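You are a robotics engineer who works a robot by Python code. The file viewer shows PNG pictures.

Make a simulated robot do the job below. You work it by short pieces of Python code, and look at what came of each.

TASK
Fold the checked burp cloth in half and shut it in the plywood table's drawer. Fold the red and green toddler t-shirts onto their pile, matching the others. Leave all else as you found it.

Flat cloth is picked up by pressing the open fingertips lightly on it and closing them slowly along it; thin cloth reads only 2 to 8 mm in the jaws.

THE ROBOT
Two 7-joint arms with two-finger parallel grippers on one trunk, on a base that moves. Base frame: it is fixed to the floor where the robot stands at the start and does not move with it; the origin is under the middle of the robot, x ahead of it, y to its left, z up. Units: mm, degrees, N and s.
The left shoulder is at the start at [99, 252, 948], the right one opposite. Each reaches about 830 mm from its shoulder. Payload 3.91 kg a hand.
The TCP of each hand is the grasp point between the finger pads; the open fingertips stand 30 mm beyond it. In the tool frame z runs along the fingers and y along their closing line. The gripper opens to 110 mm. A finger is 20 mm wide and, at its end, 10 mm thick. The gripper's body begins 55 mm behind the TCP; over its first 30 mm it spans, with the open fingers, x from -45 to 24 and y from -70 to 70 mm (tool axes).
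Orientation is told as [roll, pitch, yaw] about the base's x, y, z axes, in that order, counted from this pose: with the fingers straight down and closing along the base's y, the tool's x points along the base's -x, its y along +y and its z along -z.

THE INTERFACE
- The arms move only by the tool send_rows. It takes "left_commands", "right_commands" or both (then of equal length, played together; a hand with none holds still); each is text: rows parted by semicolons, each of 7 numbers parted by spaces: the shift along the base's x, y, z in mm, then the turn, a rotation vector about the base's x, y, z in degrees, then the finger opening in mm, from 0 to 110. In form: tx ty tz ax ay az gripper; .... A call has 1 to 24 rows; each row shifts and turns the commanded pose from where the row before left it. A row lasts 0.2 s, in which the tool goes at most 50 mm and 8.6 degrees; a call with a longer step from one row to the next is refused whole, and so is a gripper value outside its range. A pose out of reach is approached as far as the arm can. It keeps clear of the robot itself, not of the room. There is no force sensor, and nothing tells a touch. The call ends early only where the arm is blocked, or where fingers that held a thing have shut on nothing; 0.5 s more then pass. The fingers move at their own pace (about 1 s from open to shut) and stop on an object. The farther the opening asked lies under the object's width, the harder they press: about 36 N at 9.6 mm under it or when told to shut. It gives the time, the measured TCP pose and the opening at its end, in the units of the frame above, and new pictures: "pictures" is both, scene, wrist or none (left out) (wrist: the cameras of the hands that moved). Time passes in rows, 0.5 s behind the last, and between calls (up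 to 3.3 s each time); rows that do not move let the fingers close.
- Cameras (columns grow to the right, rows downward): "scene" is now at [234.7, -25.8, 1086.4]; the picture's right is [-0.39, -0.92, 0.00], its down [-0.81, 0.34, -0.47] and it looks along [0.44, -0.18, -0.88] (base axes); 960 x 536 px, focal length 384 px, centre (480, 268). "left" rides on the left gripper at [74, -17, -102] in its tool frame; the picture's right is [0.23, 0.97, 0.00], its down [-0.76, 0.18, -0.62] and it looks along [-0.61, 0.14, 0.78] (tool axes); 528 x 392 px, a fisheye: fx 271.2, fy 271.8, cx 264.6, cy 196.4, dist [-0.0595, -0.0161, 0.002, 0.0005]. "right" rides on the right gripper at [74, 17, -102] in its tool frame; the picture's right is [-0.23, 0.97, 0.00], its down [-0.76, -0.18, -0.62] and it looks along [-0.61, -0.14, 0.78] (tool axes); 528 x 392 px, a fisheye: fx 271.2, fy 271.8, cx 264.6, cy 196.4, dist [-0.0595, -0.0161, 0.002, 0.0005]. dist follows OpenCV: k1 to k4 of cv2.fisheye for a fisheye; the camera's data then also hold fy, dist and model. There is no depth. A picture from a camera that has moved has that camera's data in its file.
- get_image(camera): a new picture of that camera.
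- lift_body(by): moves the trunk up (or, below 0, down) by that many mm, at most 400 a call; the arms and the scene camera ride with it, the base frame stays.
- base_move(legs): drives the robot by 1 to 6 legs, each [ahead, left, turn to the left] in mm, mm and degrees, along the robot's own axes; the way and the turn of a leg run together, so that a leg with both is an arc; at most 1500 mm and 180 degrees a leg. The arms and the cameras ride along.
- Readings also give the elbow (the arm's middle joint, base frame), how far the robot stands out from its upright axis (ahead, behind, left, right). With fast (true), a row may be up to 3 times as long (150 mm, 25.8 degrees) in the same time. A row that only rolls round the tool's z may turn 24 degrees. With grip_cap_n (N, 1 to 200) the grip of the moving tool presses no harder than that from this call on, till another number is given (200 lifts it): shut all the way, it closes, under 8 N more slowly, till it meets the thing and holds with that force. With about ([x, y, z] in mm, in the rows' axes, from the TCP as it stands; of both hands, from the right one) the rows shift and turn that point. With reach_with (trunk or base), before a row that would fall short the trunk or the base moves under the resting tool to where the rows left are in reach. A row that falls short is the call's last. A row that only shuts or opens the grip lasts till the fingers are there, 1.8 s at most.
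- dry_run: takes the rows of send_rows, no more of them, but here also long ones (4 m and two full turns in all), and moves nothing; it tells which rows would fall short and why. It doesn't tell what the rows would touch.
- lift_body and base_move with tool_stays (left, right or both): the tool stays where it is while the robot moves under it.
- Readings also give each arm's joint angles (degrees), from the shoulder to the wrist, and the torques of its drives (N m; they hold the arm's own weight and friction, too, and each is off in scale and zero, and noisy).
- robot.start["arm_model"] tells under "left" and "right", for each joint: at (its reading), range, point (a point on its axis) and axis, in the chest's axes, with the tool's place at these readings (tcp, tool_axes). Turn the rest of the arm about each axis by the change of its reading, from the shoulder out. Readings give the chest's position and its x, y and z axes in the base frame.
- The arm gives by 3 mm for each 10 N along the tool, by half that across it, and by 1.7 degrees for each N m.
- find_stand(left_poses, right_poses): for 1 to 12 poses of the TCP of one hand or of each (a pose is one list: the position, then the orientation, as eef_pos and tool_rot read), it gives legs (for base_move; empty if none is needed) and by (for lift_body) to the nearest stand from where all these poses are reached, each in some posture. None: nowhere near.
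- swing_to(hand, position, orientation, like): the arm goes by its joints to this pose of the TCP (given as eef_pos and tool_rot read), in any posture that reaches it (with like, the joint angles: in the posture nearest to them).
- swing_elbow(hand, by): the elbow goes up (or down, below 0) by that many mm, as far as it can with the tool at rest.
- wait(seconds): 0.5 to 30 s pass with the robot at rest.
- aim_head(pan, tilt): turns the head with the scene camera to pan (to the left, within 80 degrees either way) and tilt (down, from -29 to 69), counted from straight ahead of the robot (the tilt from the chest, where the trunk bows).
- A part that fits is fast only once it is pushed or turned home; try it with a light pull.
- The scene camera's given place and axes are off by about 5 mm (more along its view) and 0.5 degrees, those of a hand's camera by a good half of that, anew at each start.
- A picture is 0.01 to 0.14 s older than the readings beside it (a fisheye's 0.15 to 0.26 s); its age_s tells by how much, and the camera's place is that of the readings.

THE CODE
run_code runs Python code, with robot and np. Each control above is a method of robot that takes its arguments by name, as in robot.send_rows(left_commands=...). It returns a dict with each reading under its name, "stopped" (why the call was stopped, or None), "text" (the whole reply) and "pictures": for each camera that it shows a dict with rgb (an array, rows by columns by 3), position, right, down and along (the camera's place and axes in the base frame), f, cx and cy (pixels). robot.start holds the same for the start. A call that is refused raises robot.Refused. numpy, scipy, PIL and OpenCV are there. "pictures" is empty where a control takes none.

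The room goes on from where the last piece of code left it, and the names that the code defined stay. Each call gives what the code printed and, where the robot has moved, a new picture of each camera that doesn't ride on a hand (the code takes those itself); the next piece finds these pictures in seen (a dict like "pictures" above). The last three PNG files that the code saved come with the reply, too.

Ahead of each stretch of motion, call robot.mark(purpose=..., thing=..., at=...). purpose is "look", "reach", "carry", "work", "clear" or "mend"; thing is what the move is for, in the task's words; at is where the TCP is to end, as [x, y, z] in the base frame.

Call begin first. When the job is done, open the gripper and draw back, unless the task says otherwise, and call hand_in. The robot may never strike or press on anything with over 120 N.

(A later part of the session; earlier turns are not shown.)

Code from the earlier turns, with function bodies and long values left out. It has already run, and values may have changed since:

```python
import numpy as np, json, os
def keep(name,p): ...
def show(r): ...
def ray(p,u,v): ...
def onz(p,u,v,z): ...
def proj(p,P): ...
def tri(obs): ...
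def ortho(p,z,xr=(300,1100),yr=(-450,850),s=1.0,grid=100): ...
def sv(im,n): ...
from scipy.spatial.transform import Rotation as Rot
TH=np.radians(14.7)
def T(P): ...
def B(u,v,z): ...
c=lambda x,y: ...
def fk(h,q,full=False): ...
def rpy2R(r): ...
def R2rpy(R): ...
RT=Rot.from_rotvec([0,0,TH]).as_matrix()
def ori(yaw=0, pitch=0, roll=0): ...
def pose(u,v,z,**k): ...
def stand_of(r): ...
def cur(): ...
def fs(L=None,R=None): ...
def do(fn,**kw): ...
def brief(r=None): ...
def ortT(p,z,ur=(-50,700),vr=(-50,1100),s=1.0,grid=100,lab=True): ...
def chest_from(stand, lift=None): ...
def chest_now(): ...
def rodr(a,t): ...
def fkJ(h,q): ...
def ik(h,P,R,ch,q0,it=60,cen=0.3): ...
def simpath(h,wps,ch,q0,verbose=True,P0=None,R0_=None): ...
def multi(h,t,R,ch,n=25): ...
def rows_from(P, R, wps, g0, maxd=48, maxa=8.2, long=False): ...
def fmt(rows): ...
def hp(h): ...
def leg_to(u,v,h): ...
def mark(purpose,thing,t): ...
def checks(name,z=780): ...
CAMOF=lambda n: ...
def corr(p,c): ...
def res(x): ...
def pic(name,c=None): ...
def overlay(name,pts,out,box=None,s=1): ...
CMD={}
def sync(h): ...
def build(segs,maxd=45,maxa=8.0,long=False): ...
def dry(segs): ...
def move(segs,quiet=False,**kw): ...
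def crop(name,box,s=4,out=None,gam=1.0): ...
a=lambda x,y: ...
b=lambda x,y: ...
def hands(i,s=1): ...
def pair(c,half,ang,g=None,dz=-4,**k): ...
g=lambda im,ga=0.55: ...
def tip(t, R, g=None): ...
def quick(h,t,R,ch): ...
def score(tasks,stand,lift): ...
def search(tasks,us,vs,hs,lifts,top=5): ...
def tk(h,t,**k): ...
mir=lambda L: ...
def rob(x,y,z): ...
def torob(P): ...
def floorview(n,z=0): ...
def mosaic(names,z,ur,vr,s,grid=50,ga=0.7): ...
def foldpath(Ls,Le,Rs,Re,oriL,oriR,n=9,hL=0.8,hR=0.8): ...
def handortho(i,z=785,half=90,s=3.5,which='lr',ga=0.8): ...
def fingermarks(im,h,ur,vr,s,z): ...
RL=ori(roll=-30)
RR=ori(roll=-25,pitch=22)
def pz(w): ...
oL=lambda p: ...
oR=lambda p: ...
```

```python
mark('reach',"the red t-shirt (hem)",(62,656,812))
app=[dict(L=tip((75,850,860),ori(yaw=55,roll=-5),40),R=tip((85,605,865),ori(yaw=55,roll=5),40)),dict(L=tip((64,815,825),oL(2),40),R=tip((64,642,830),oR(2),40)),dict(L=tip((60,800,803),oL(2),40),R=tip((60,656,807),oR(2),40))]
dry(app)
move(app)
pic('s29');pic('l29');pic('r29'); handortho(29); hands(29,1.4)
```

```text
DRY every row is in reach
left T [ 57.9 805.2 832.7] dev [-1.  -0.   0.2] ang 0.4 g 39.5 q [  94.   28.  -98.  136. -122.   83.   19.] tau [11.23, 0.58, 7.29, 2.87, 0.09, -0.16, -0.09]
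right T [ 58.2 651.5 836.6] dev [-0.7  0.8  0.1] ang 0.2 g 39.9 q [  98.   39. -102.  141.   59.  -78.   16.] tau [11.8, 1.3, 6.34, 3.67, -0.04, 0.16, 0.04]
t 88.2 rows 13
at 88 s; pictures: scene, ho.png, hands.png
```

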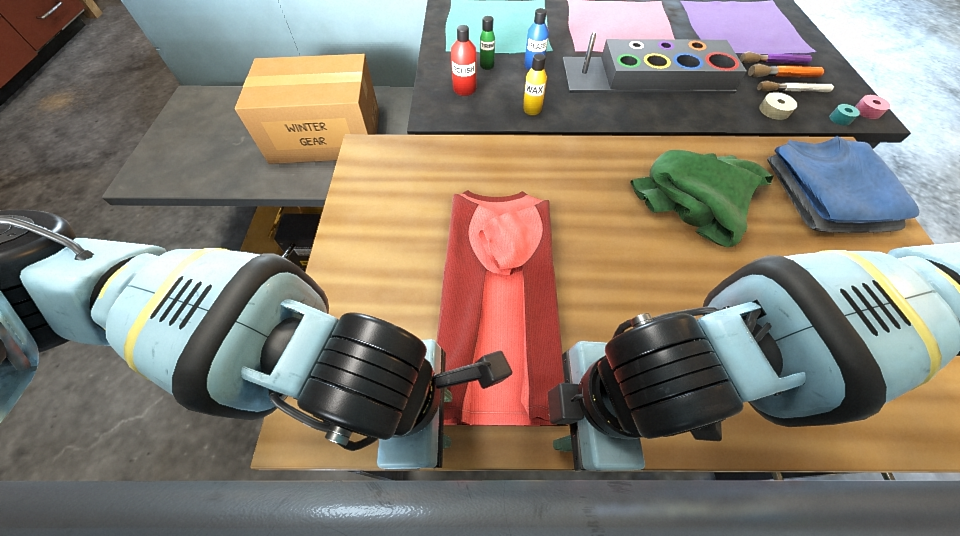

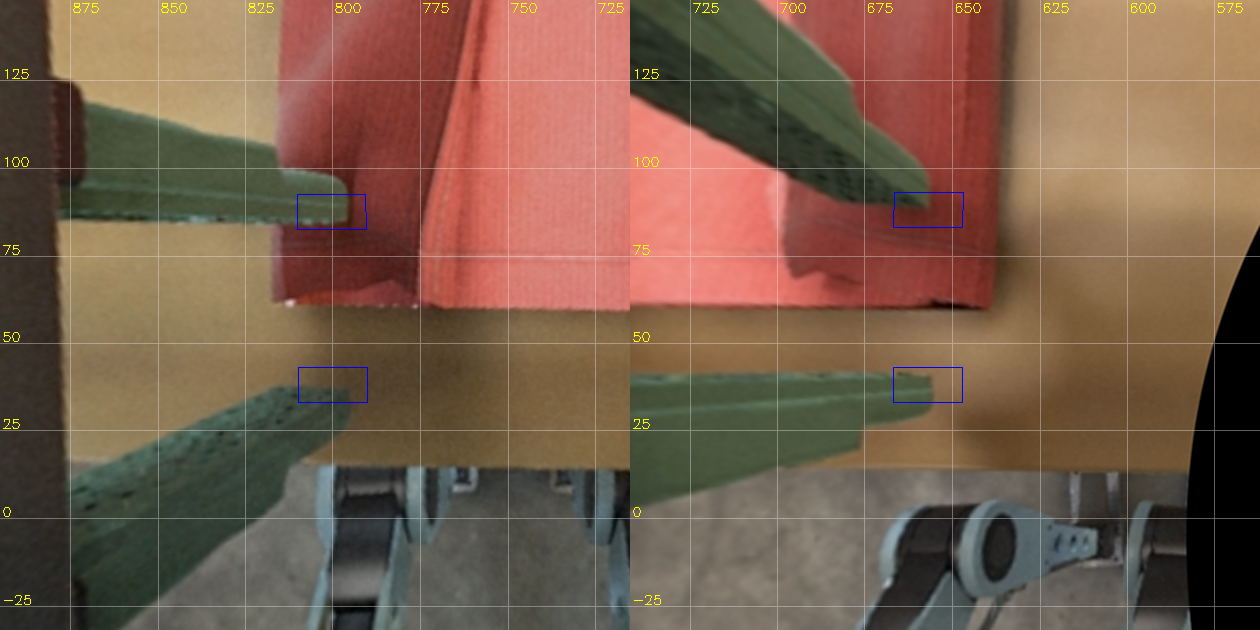

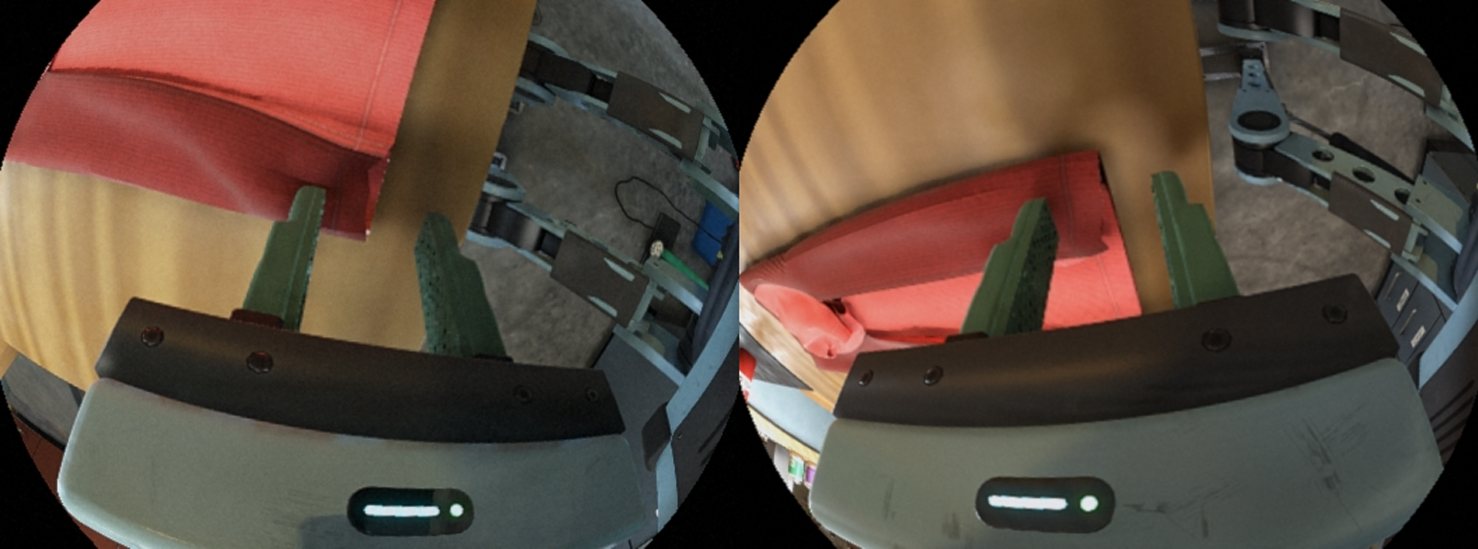

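```python
move([dict(L=tip((68,802,790),oL(2)),R=tip((68,653,794),oR(2))),dict(L=tip((68,802,777.5),oL(2)),R=tip((68,653,782),oR(2)),n=2)])
```

```text
left T [ 65.8 806.9 810.3] dev [-1.1 -0.3  3.3] ang 0.5 g 39.7 q [  93.   29. -101.  133. -125.   80.   17.] tau [9.98, 1.38, 5.08, 1.33, 0.44, 0.01, -0.1]
right T [ 66.8 648.2 813.9] dev [-0.2  0.4  2.4] ang 0.5 g 39.9 q [  96.   40. -104.  138.   55.  -75.   13.] tau [10.22, 0.83, 4.28, 2.96, 0.04, -0.12, 0.1]
t 89.3 rows 3
at 89 s; pictures: scene
```

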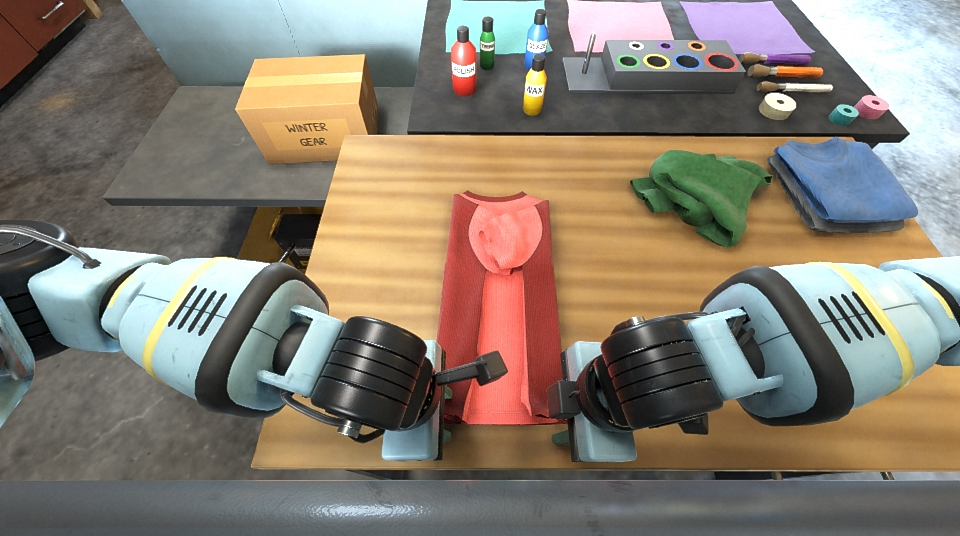

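```python
r=move([dict(L=tip((71,802,777.5),oL(2),40),R=tip((71,653,781),oR(2),40)),dict(L=tip((88,802,777.5),oL(2),0),R=tip((88,653,781),oR(2),0),n=6),dict(L=(None,None,0),R=(None,None,0))])
pic('s30');pic('l30');pic('r30'); hands(30,1.4)
```

```text
left T [ 84.4 806.5 811. ] dev [-2.5 -0.7  4. ] ang 0.4 g 3.4 q [  94.   30.  -99.  130. -122.   78.   13.] tau [10.92, 2.26, 5.2, -0.27, -0.2, 0.3, -0.12]
right T [ 84.5 648.8 814.3] dev [-2.5  1.   3.8] ang 0.4 g 3.6 q [  97.   40. -103.  135.   59.  -74.    9.] tau [10.88, 2.6, 4.21, 0.42, -0.4, -0.36, -0.02]
t 91.1 rows 8
at 91 s; pictures: scene, hands.png
```

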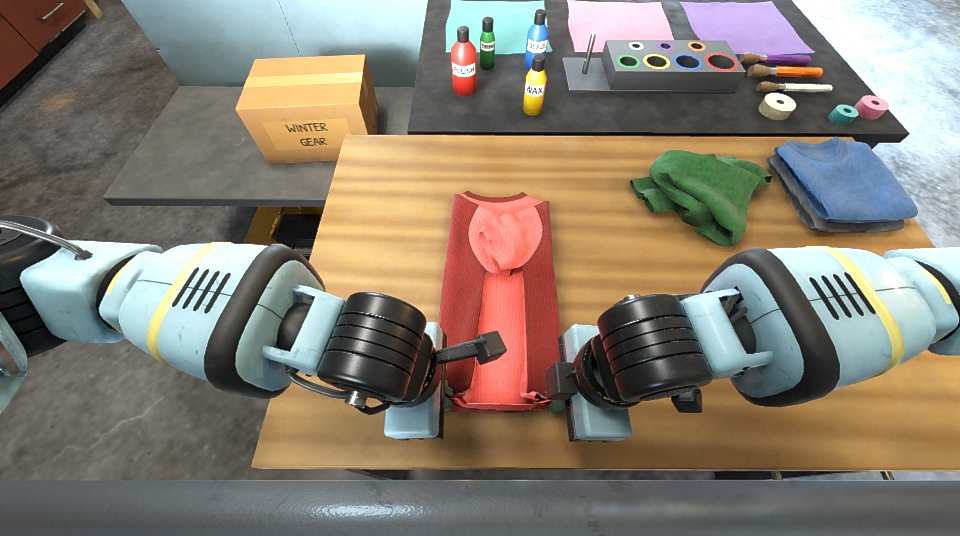

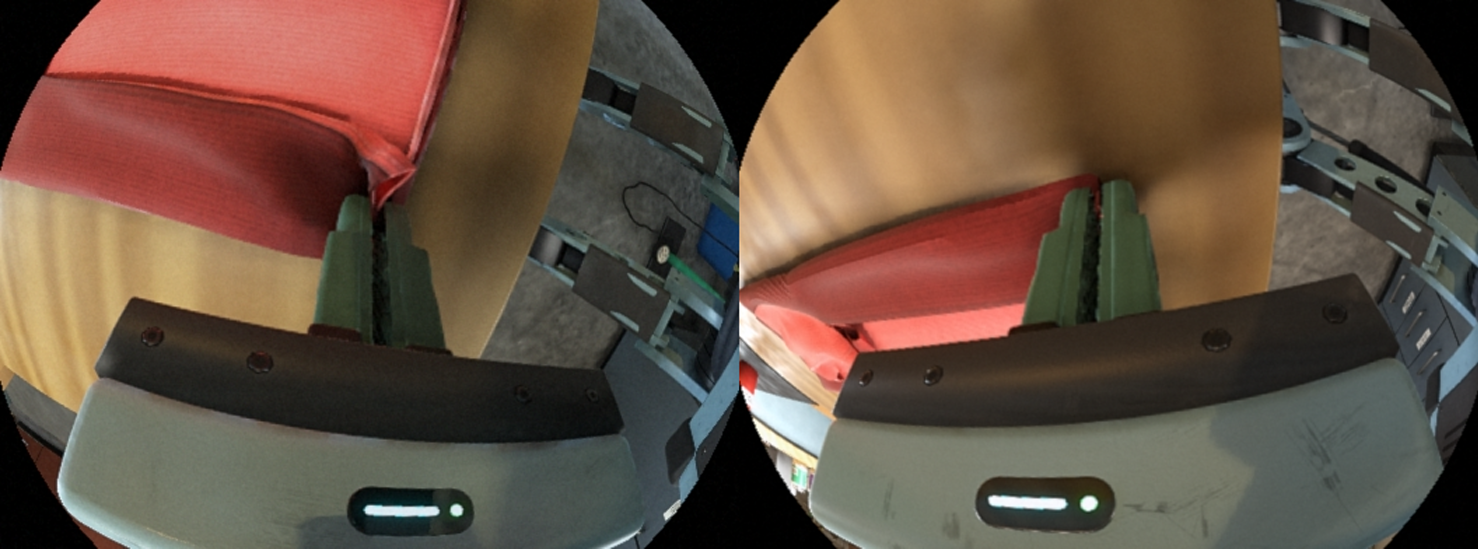

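```python
def hem(u,z,p,gr=None,**k):
    dv=-12*(u-86)/324
    return dict(L=tip((u,802+dv,z),oL(p),gr),R=tip((u,653+dv,z+4),oR(p),gr),**k)
mark('work',"the red t-shirt (half fold)",(420,640,835))
move([hem(89,800,1),hem(103,835,0),hem(127,868,-3),hem(158,893,-6),hem(195,908,-9)],quiet=True)
def base(u,v,h):
    leg=leg_to(u,v,h); r=do('base_move',legs=[leg]); 
    gs={k:CMD[k][2] for k in CMD}
    for k in CMD: sync(k); CMD[k][2]=gs[k]
    print('leg',leg,'stopped',r['stopped'],'t',r['time_s'],'base',T(r['robot x, y, heading'][:2]+[0])[:2].round(),round(r['robot x, y, heading'][2]-np.degrees(TH),1)); return r
base(-112,750,0)
down=[hem(338,893,-15),hem(372,868,-20),hem(396,836,-24),hem(408,812,-27),hem(410,803,-28)]
dry(down)
pic('s31')
```

```text
leg [108.0, -3.6, 0.1] stopped stopped in leg 1: the robot was blocked (the scanner: something stands in the base's way); the commanded pose is now the measured one t 97.5 base [-142.  757.] 0.1
DRY every row is in reach
at 98 s; pictures: scene
```

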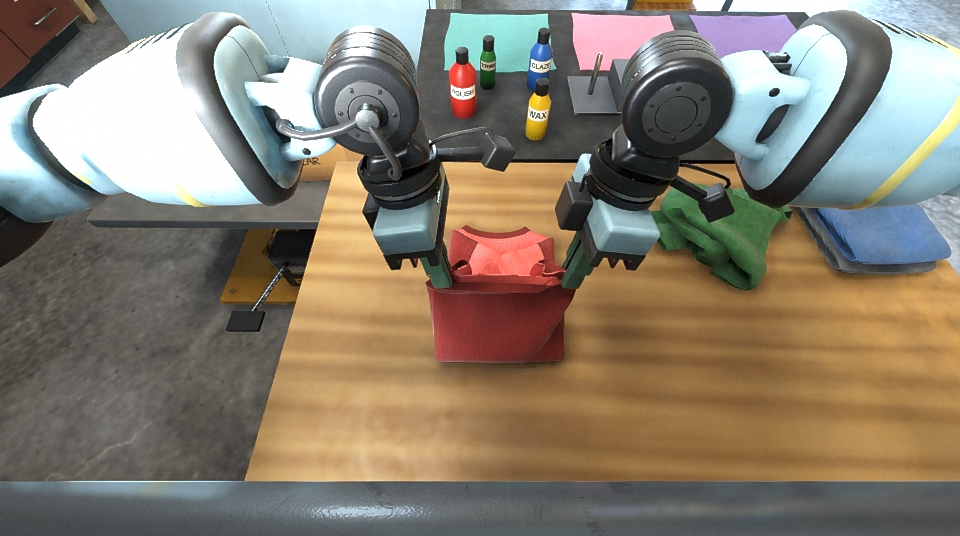

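```python
brief()
move([hem(305,906,-12)]+down)
pic('s32');pic('l32');pic('r32'); hands(32,1.4)
sv(mosaic(['s32','l32','r32'],795,(200,500),(580,860),1.7,50,0.8),'o1.png')
```

```text
t 97.5 stopped stopped in leg 1: the robot was blocked (the scanner: something stands in the base's way); the commanded pose is now the measured one
left T [277.7 801.5 936.9] z [-0.16 -0.17 -0.97] y [-0.99  0.03  0.15] g 3.4 q [107.7, 27.7, -83.8, 108.5, -85.8, 86.3, -10.5] elb [ 225. 1131. 1101.] tau [15.93, 0.66, 9.4, 0.51, 0.4, -0.01, -0.11]
right T [279.  642.5 941. ] z [-0.16  0.17 -0.97] y [-0.99 -0.03  0.16] g 3.4 q [112.5, 37.4, -88.6, 112.7, 98.5, -83.1, -16.4] elb [ 203.  320. 1125.] tau [16.08, 0.42, 8.38, 0.56, 0.24, -0.04, 0.03]
base [-142.  757.] head 0.1 chest [ -98.  750. 1152.] tilt 26.2 trunk [-406.0, 108.0] out [500.0, 290.0, 440.0, 490.0] head [0.0, 58.1]
left T [424.4 794.5 830.1] dev [ 0.3 -0.1  1. ] ang 0.2 g 3.4 q [101.  -4. -86.  26. -79.  99. -63.] tau [20.84, -1.29, 4.37, 0.37, 0.57, 0.54, -0.07]
right T [424.4 636.5 834.1] dev [0.3 0.1 1. ] ang 0.1 g 3.4 q [103.  10. -90.  41. 106. -98. -61.] tau [21.5, 0.11, 5.47, 0.84, 0.36, -0.47, 0.01]
t 103.6 rows 6
at 104 s; pictures: scene, hands.png, o1.png
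```

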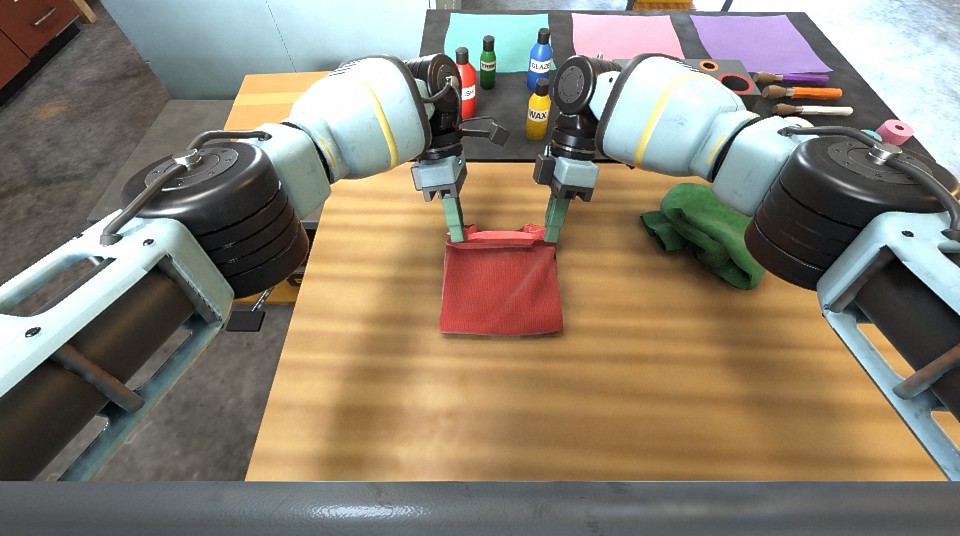

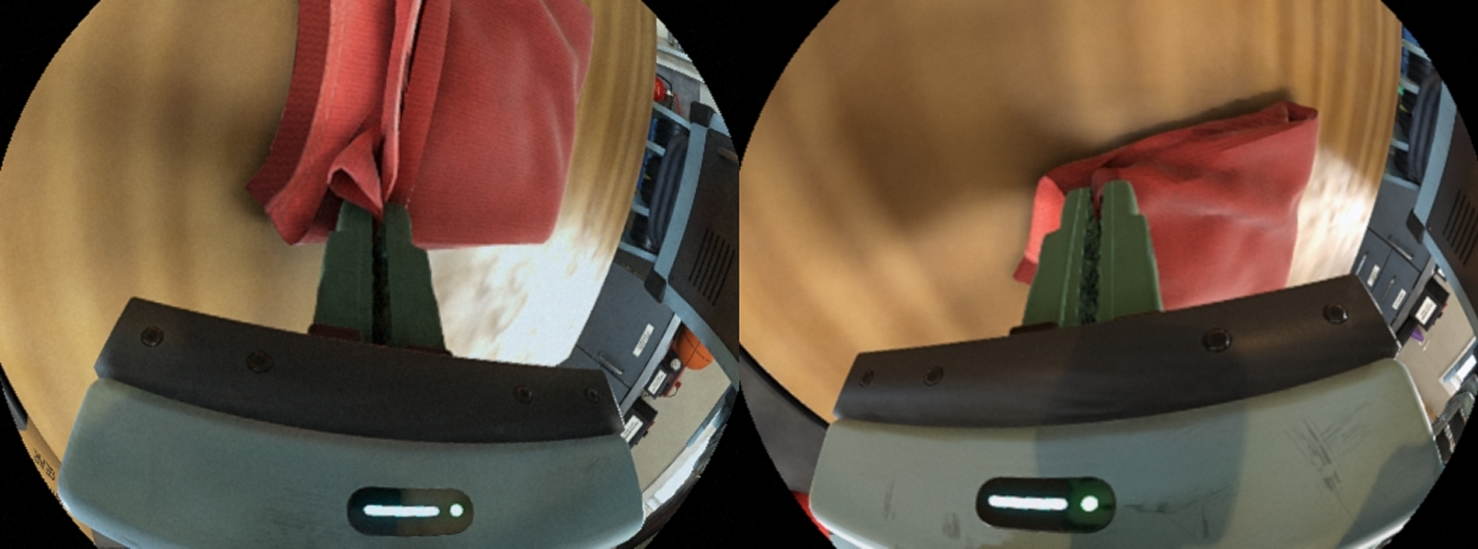

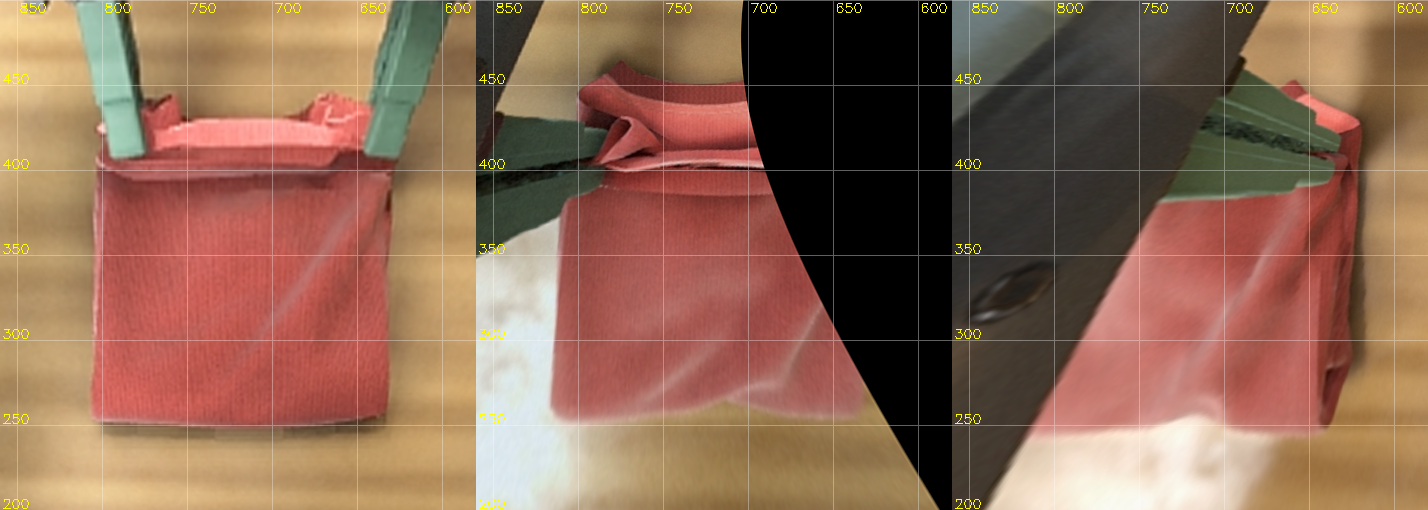

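```python
mark('clear',"the red t-shirt (hem)",(400,600,900))
segs=[hem(411,805,-27,20,n=2,gnow=1),hem(445,807,-14,22,n=3),hem(450,850,-5,30),
 dict(L=tip((330,900,900),ori(yaw=70,roll=-5),40),R=tip((330,640,890),ori(yaw=90,roll=5),50))]
dry(segs)
move(segs)
pic('s33');pic('l33');pic('r33'); hands(33,1.4)
sv(mosaic(['s33','l33','r33'],795,(200,500),(580,860),1.7,50,0.8),'o1.png')
```

```text
DRY every row is in reach
left T [330.  902.7 931.1] dev [-0.   0.1  1.2] ang 0.2 g 40.5 q [112.  40. -89. 110. -92.  85. -41.] tau [15.04, 0.35, 8.87, -0.64, 0.16, -0.06, -0.1]
right T [329.6 639.1 920.9] dev [-0.4  1.7  1. ] ang 0.2 g 50.2 q [115.  34. -94. 107.  89. -81. -17.] tau [16.36, -0.25, 8.3, 0.17, 0.07, 0.07, -0.01]
t 107.3 rows 11
at 107 s; pictures: scene, hands.png, o1.png
```

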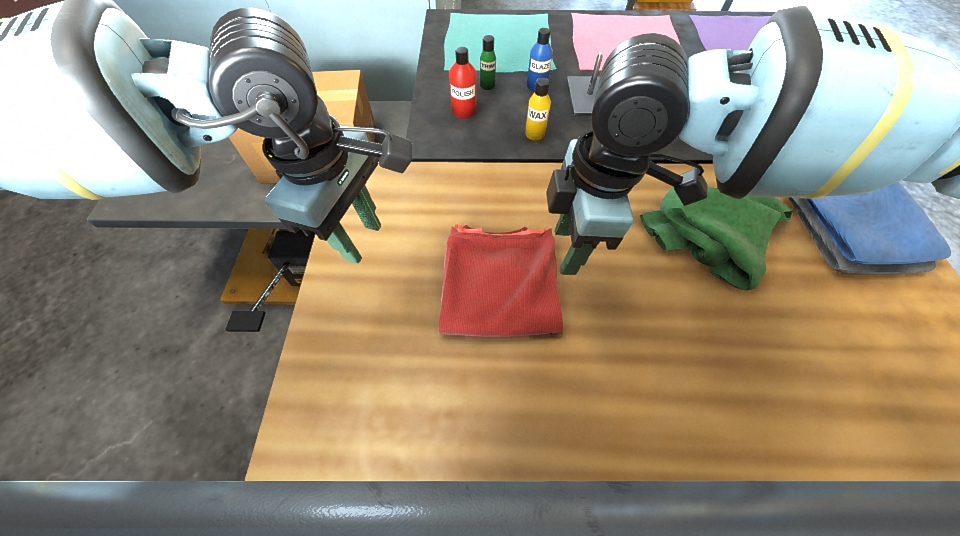

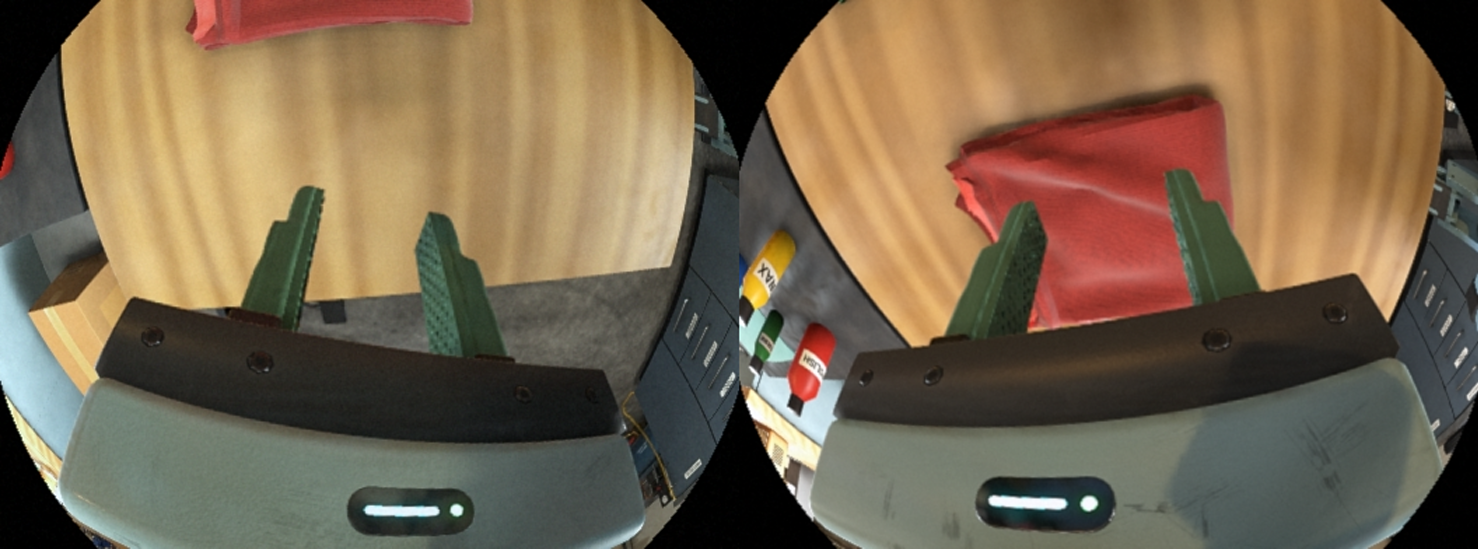

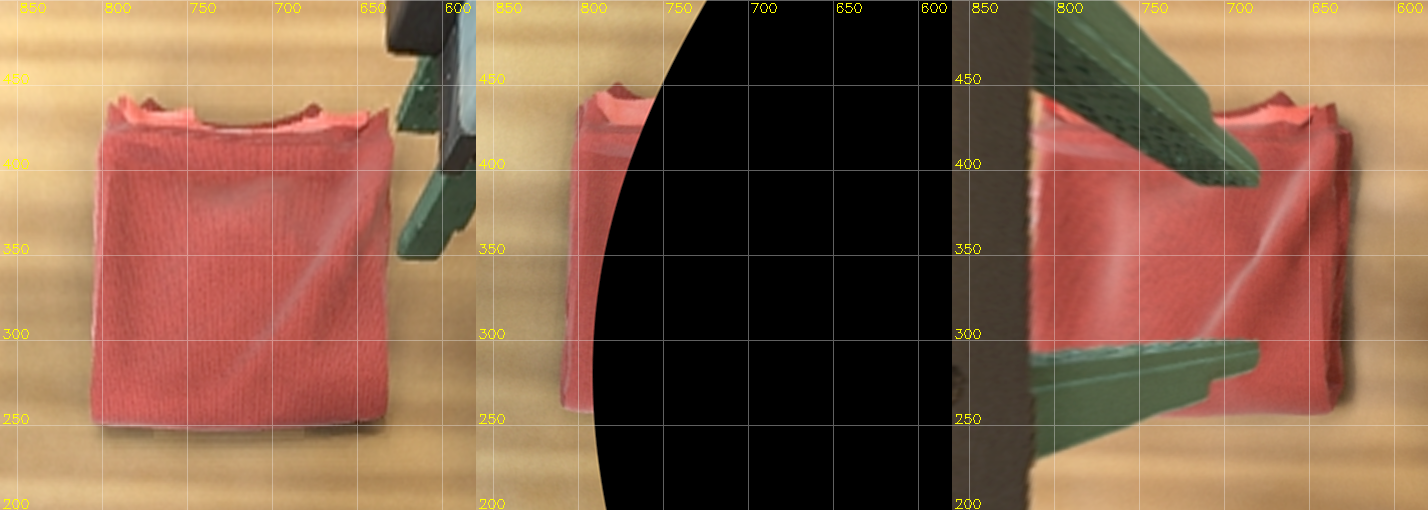

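```python
def laytasks(vL,vR,pe,yaw):
    out=[]
    for h,v in [('left',vL),('right',vR)]:
        ro=-10 if v>110 else 10
        for t,p in [((368,v,990),max(pe,0)),((530,v,828),pe),((562,v,830),pe+12)]:
            out.append(tk(h,t,yaw=yaw,roll=ro,pitch=p))
    return out
for pe in [-25,0,15,30]:
    print('front',pe,search(laytasks(183,37,pe,90),[-200,-170,-145],range(200,451,50),range(-40,11,10),[60,120,200],3))
for pe in [-25,0]:
    print('side same',pe,search(laytasks(183,37,pe,90),range(100,501,50),[-260,-300,-350],range(0,91,15),[120,200],3))
    print('side turned',pe,search(laytasks(37,183,pe,270),range(300,601,50),[-260,-300,-350,-400],range(75,136,15),[120,200],3))
# knee position
print('knee',T(tri([('r29',(1258-739)/1.4,125/1.4),('r30',(1292-739)/1.4,132/1.4)])[0]))
```

```text
front -25 [(np.float64(-43.1), -145, 200, 0, 60), (np.float64(-46.0), -145, 250, -10, 60), (np.float64(-46.4), -145, 300, -10, 60)]
front 0 [(np.float64(0.7), -145, 200, 0, 60), (np.float64(0.0), -145, 250, -10, 60), (np.float64(-0.5), -145, 300, -10, 60)]
front 15 [(np.float64(13.2), -145, 200, -10, 120), (np.float64(12.6), -145, 300, -10, 120), (np.float64(12.3), -145, 200, 0, 120)]
front 30 [(np.float64(22.5), -145, 250, -10, 200), (np.float64(22.2), -170, 250, -10, 200), (np.float64(21.1), -145, 200, 0, 200)]
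side same -25 [(np.float64(8.8), 250, -260, 45, 200), (np.float64(8.8), 150, -260, 30, 200), (np.float64(7.7), 300, -260, 60, 200)]
side turned -25 [(np.float64(4.2), 600, -260, 105, 200), (np.float64(3.9), 600, -300, 105, 200), (np.float64(3.6), 600, -300, 105, 120)]
side same 0 [(np.float64(16.2), 250, -300, 60, 200), (np.float64(16.2), 200, -260, 45, 200), (np.float64(16.0), 250, -260, 60, 200)]
side turned 0 [(np.float64(15.2), 550, -300, 105, 200), (np.float64(12.7), 600, -300, 120, 200), (np.float64(10.8), 550, -350, 105, 200)]
knee [-62.07181347 724.15441722 624.8       ]
at 107 s; pictures: none, as the robot has not moved
```

```python
mark('reach',"the folded red t-shirt (collar end)",(424,640,815))
app=[dict(L=tip((400,830,865),ori(yaw=88,roll=-9,pitch=-3),58),R=tip((400,640,865),oR(-3),58),gnow=1),dict(L=tip((424,788,818),oL(-4),58),R=tip((424,645,822),oR(-4),58))]
dry(app+[dict(L=tip((424,788,780),oL(-4),58),R=tip((424,645,784),oR(-4),58))])
move(app)
pic('s34');pic('l34');pic('r34'); handortho(34,z=792); hands(34,1.4)
```

```text
DRY every row is in reach
left T [425.1 793.  847.8] dev [-1.  -0.2  0.3] ang 0.2 g 58.5 q [104.  15. -89.  70. -91.  78. -36.] tau [19.66, 0.44, 8.07, 0.91, 0.28, -0.15, 0.0]
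right T [425.7 640.3 852.8] dev [-0.4  0.5  1.3] ang 0.0 g 58.1 q [107.  25. -94.  77.  93. -76. -40.] tau [19.24, -0.4, 8.03, 0.84, 0.09, 0.06, 0.05]
t 108.8 rows 5
at 109 s; pictures: scene, ho.png, hands.png
```

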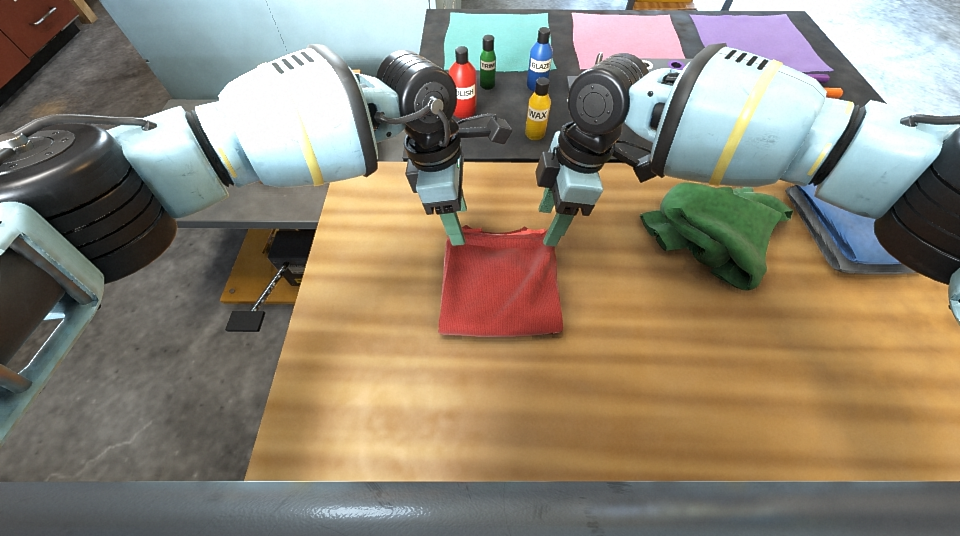

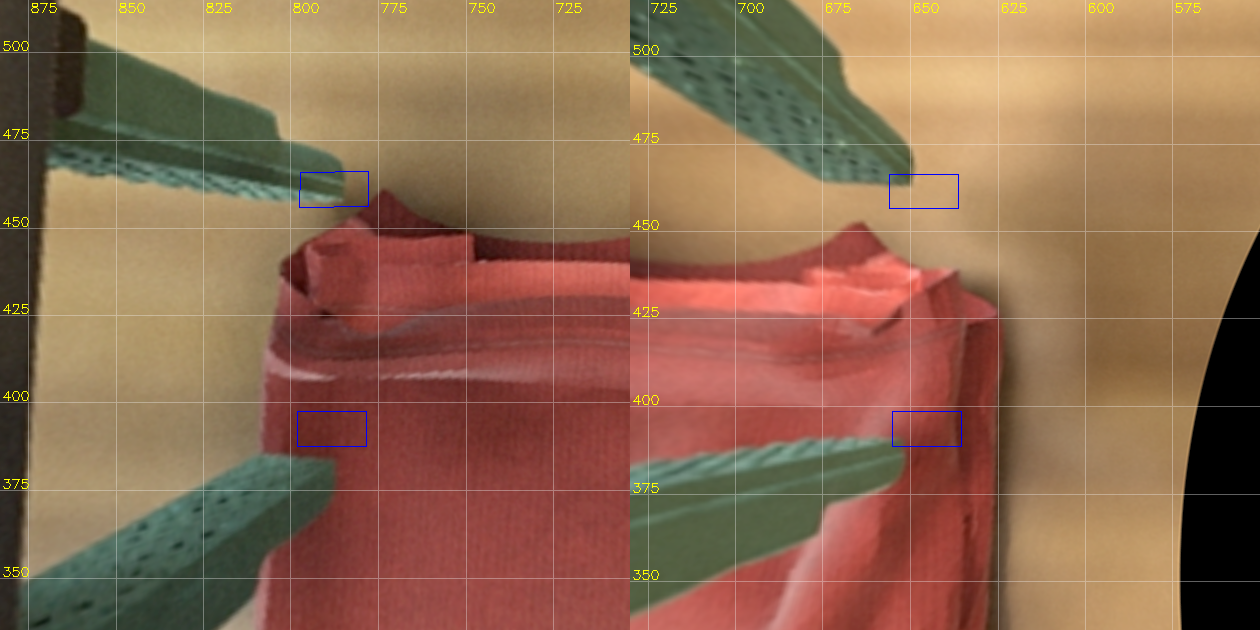

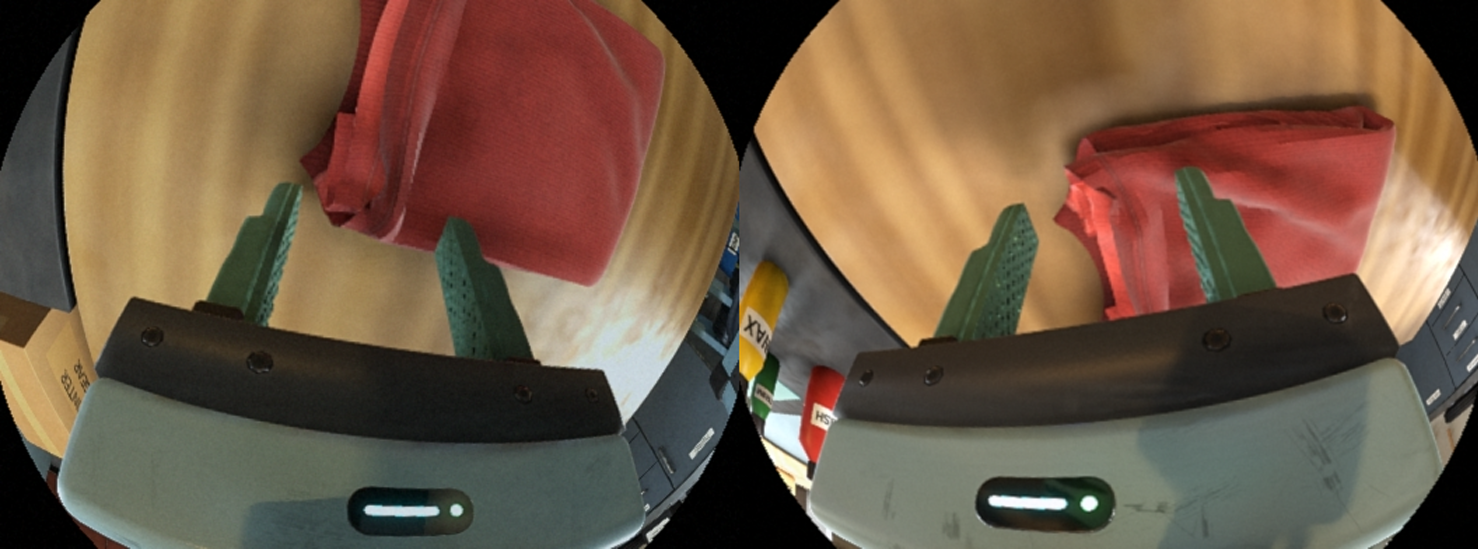

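```python
move([dict(L=tip((432,790,795),oL(-4)),R=tip((425,645,799),oR(-4))),dict(L=tip((432,790,779),oL(-4)),R=tip((425,645,784),oR(-4)),n=2)])
pic('l35');pic('r35'); hands(35,1.4)
```

```text
left T [433.7 795.7 812.6] dev [-0.4  0.5  4.1] ang 0.2 g 58.3 q [101.  13. -90.  64. -92.  75. -40.] tau [16.06, -0.62, 5.9, 0.21, 0.22, -0.04, -0.1]
right T [426.5 640.8 818.4] dev [-0.6  1.   4.9] ang 0.2 g 58.3 q [104.  24. -94.  73.  91. -73. -42.] tau [16.09, -0.28, 5.61, 0.46, -0.17, 0.07, -0.05]
t 109.8 rows 3
at 110 s; pictures: scene, hands.png
```

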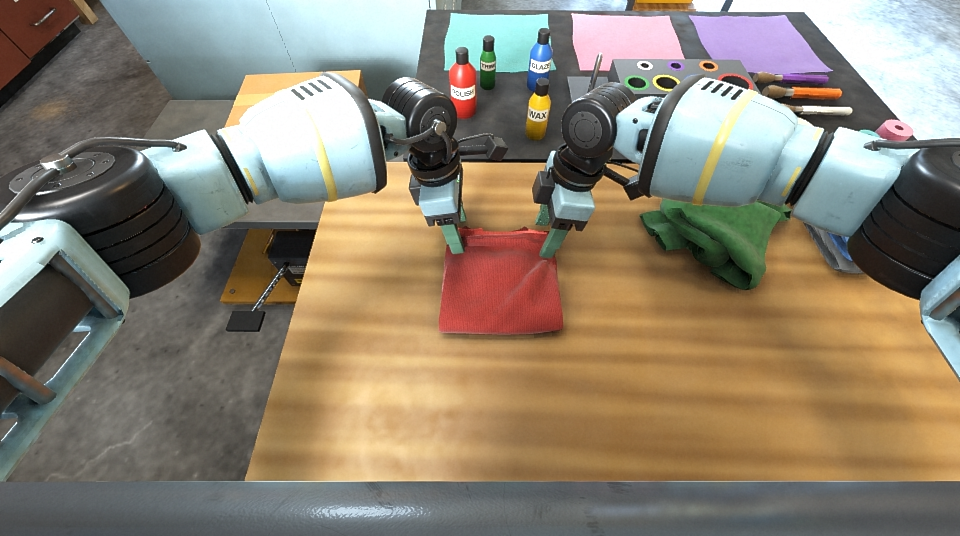

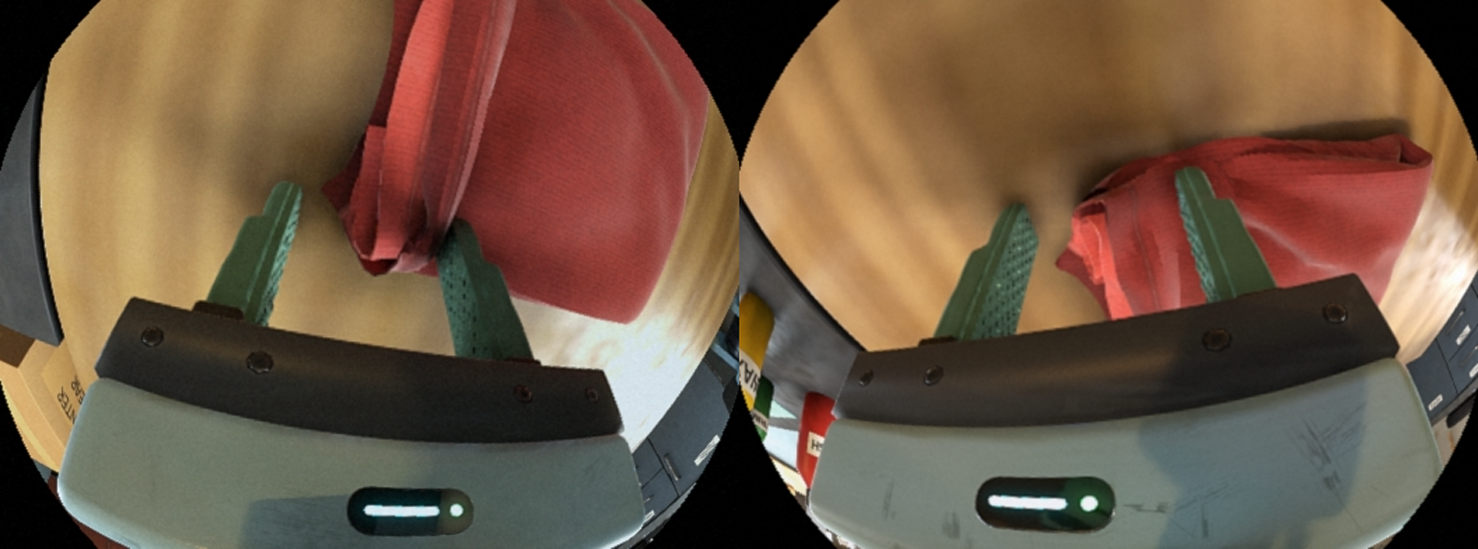

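```python
def s2(du,p,gr,**k): return dict(L=tip((432+du,790,779.5),oL(p),gr),R=tip((425+du,645,785),oR(p),gr),**k)
r=move([s2(-3,-4.5,58),s2(-12,-6.5,38,n=3),s2(-27,-10,0,n=6),dict(L=(None,None,0),R=(None,None,0))])
pic('s36');pic('l36');pic('r36'); hands(36,1.4)
```

```text
left T [410.9 794.8 813.2] dev [ 0.7 -0.3  4.6] ang 0.4 g 8.2 q [100.  14. -89.  66. -89.  79. -40.] tau [15.33, 0.55, 5.67, 0.64, 0.26, 0.34, -0.04]
right T [403.7 641.  819.2] dev [0.5 1.2 5.1] ang 0.5 g 6.1 q [103.  24. -93.  75.  95. -77. -42.] tau [15.14, 0.35, 4.85, 1.34, 0.17, -0.54, 0.02]
t 112.4 rows 11
at 112 s; pictures: scene, hands.png
```

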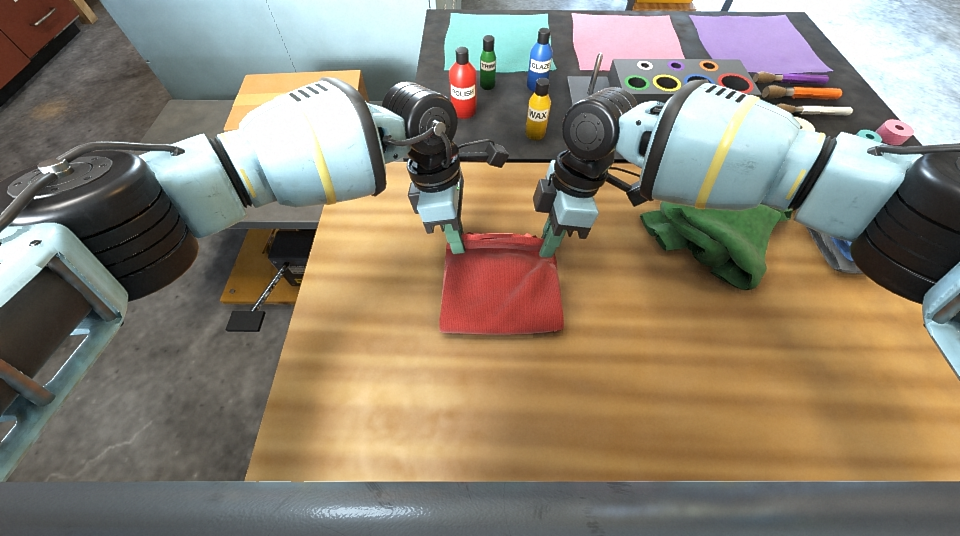

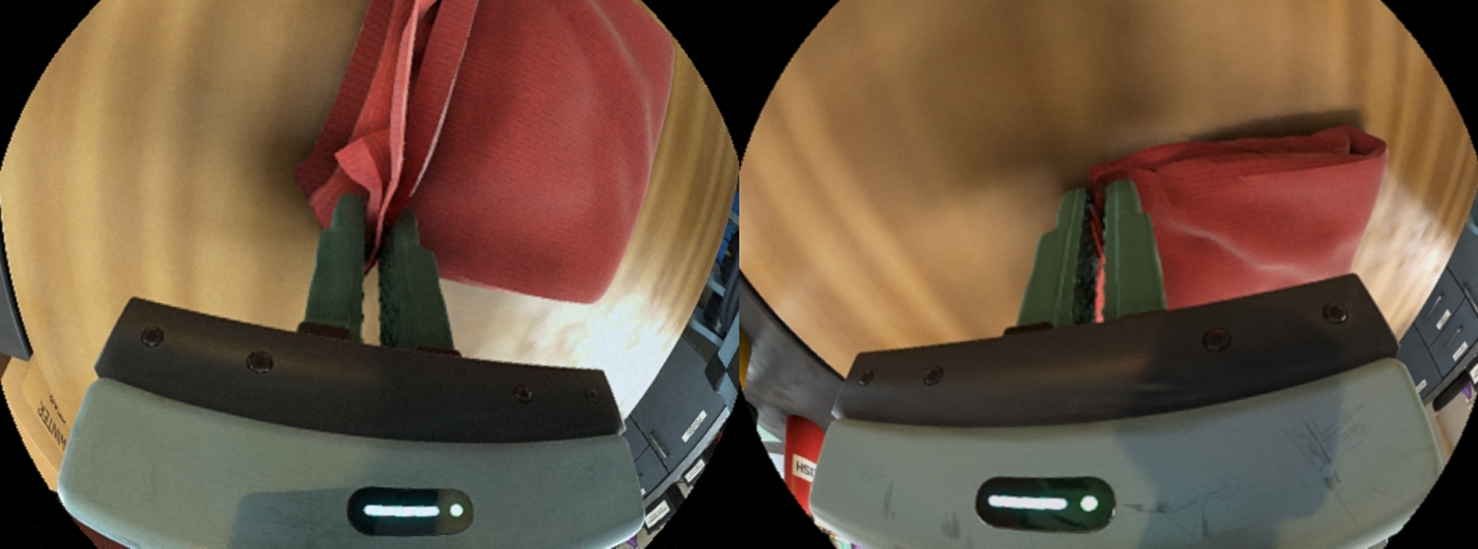

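```python
def pk(c,ang,p=0,gr=None,sep=145,dz=-4.5,**k):
    # packet held by both hands: c = midpoint of the fingertips, ang = direction right hand -> left hand, p = lean about that line
    Rz=Rot.from_rotvec([0,0,np.radians(ang-90)]).as_matrix(); d=Rz@np.array([0,sep/2,0]); c=np.array(c,float)
    Rl=RT@Rz@RT.T@oL(p); Rr=RT@Rz@RT.T@oR(p)
    return dict(L=tip(c+d+np.array([0,0,dz]),Rl,gr),R=tip(c-d,Rr,gr),**k)
mark('carry',"the folded red t-shirt",(530,185,860))
move([pk((400,717.5,800),87.5,-10),pk((392,717.5,835),87.5,-8,n=2)])
pic('s37');pic('l37');pic('r37'); hands(37,1.4)
```

```text
left T [399.1 795.1 860.9] dev [-0.4  0.2  1.1] ang 0.2 g 5.3 q [104.  17. -88.  75. -88.  82. -37.] tau [18.8, 0.07, 8.93, 0.96, 0.35, 0.15, -0.08]
right T [393.4 640.3 865.2] dev [0.6 0.6 0.9] ang 0.2 g 5.5 q [107.  28. -92.  83.  95. -78. -34.] tau [18.86, 0.35, 8.58, 0.79, 0.15, -0.15, 0.01]
t 114.2 rows 3
at 114 s; pictures: scene, hands.png
```

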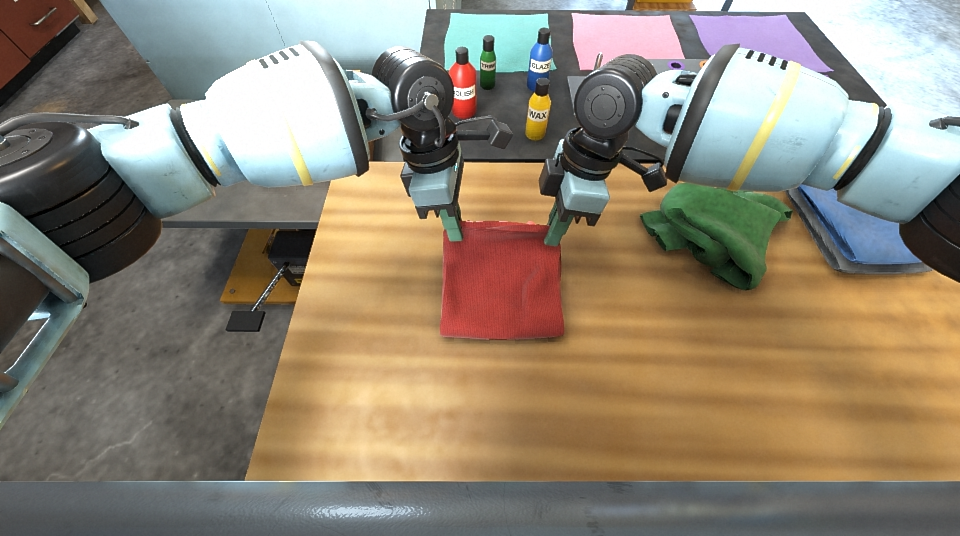

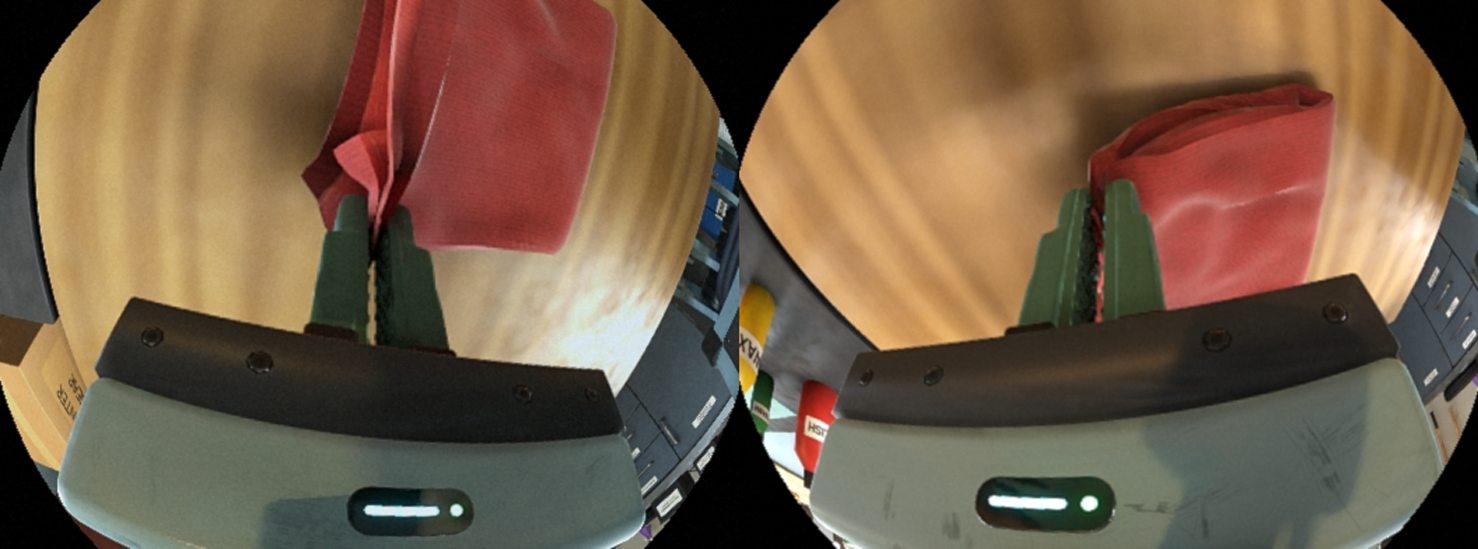

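```python
def stand_now():
    x,y,h=cur()['robot x, y, heading']; t=T([x,y,0]); return (t[0],t[1],h-np.degrees(TH))
def asif(segs,stand):
    u0,v0,h0=stand_now(); Rz=Rot.from_rotvec([0,0,np.radians(h0-stand[2])]).as_matrix(); out=[]
    for s_ in segs:
        n_=dict(s_)
        for k in 'LR':
            if k in s_:
                w=tuple(s_[k])+(None,)*(3-len(s_[k]))
                n_[k]=(None if w[0] is None else tuple(Rz@(np.array(w[0])-[stand[0],stand[1],0])+[u0,v0,0]),None if w[1] is None else Rz@w[1],w[2])
        out.append(n_)
    return out
up=[pk((360,720,900),88,-4),pk((310,730,960),92,0),pk((310,750,1020),115,0),pk((325,780,1040),145,0)]
def lay(pe): return [pk((368,110,1040),271,0),pk((368,110,985),271,0),pk((525,112,832),271,-pe),pk((565,112,832),271,-pe+12)]
for stand in [(550,-350,105),(520,-340,100),(500,-350,95)]:
    for pe in [0,-15]:
        print(stand,pe,end=' '); dry(up+asif(lay(pe),stand))
print(RT.T@lay(-15)[2]['L'][1][:,2])
```

```text
(550, -350, 105) 0 DRY every row is in reach
(550, -350, 105) -15 DRY left hand would fall short: row 8 (row 8: the arm would meet the robot's body; short by 22.0 mm and 6.0 degrees; no clear posture reaches the last pose from here; it does with the base -71.0 mm ahead and -71.0 to the left; it does with the tool turned by [-9.0, -10.0, -7.0] degrees about the base axes; with reach_with the robot looks for a place from which the rows are in reach)
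(520, -340, 100) 0 DRY every row is in reach
(520, -340, 100) -15 DRY left hand would fall short: row 8 (row 8: the arm would meet the robot's body; short by 21.0 mm and 6.0 degrees; no clear posture reaches the last pose from here; it does with the base -71.0 mm ahead and -71.0 to the left; it does with the tool turned by [-9.0, -10.0, -7.0] degrees about the base axes; with reach_with the robot looks for a place from which the rows are in reach)
(500, -350, 95) 0 DRY right hand would fall short: row 5, 6 (row 5: the arm would meet the robot's body; short by 10.0 mm and 3.0 degrees; another posture of the arm reaches the last pose; with reach_with the robot looks for a place from which the rows are in reach)
(500, -350, 95) -15 DRY left hand would fall short: row 8 (row 8: the arm would meet the robot's body; short by 14.0 mm and 4.0 degrees; no clear posture reaches the last pose from here; it does with the base -71.0 mm ahead and -71.0 to the left; it does with the tool turned by [-8.0, -11.0, -7.0] degrees about the base axes; with reach_with the robot looks for a place from which the rows are in reach)
right hand would fall short: row 5, 6 (row 5: the arm would meet the robot's body; short by 10.0 mm and 3.0 degrees; another posture of the arm reaches the last pose; with reach_with the robot looks for a place from which the rows are in reach)
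[-0.26170694  0.1631887  -0.95125124]
at 118 s; pictures: scene
```

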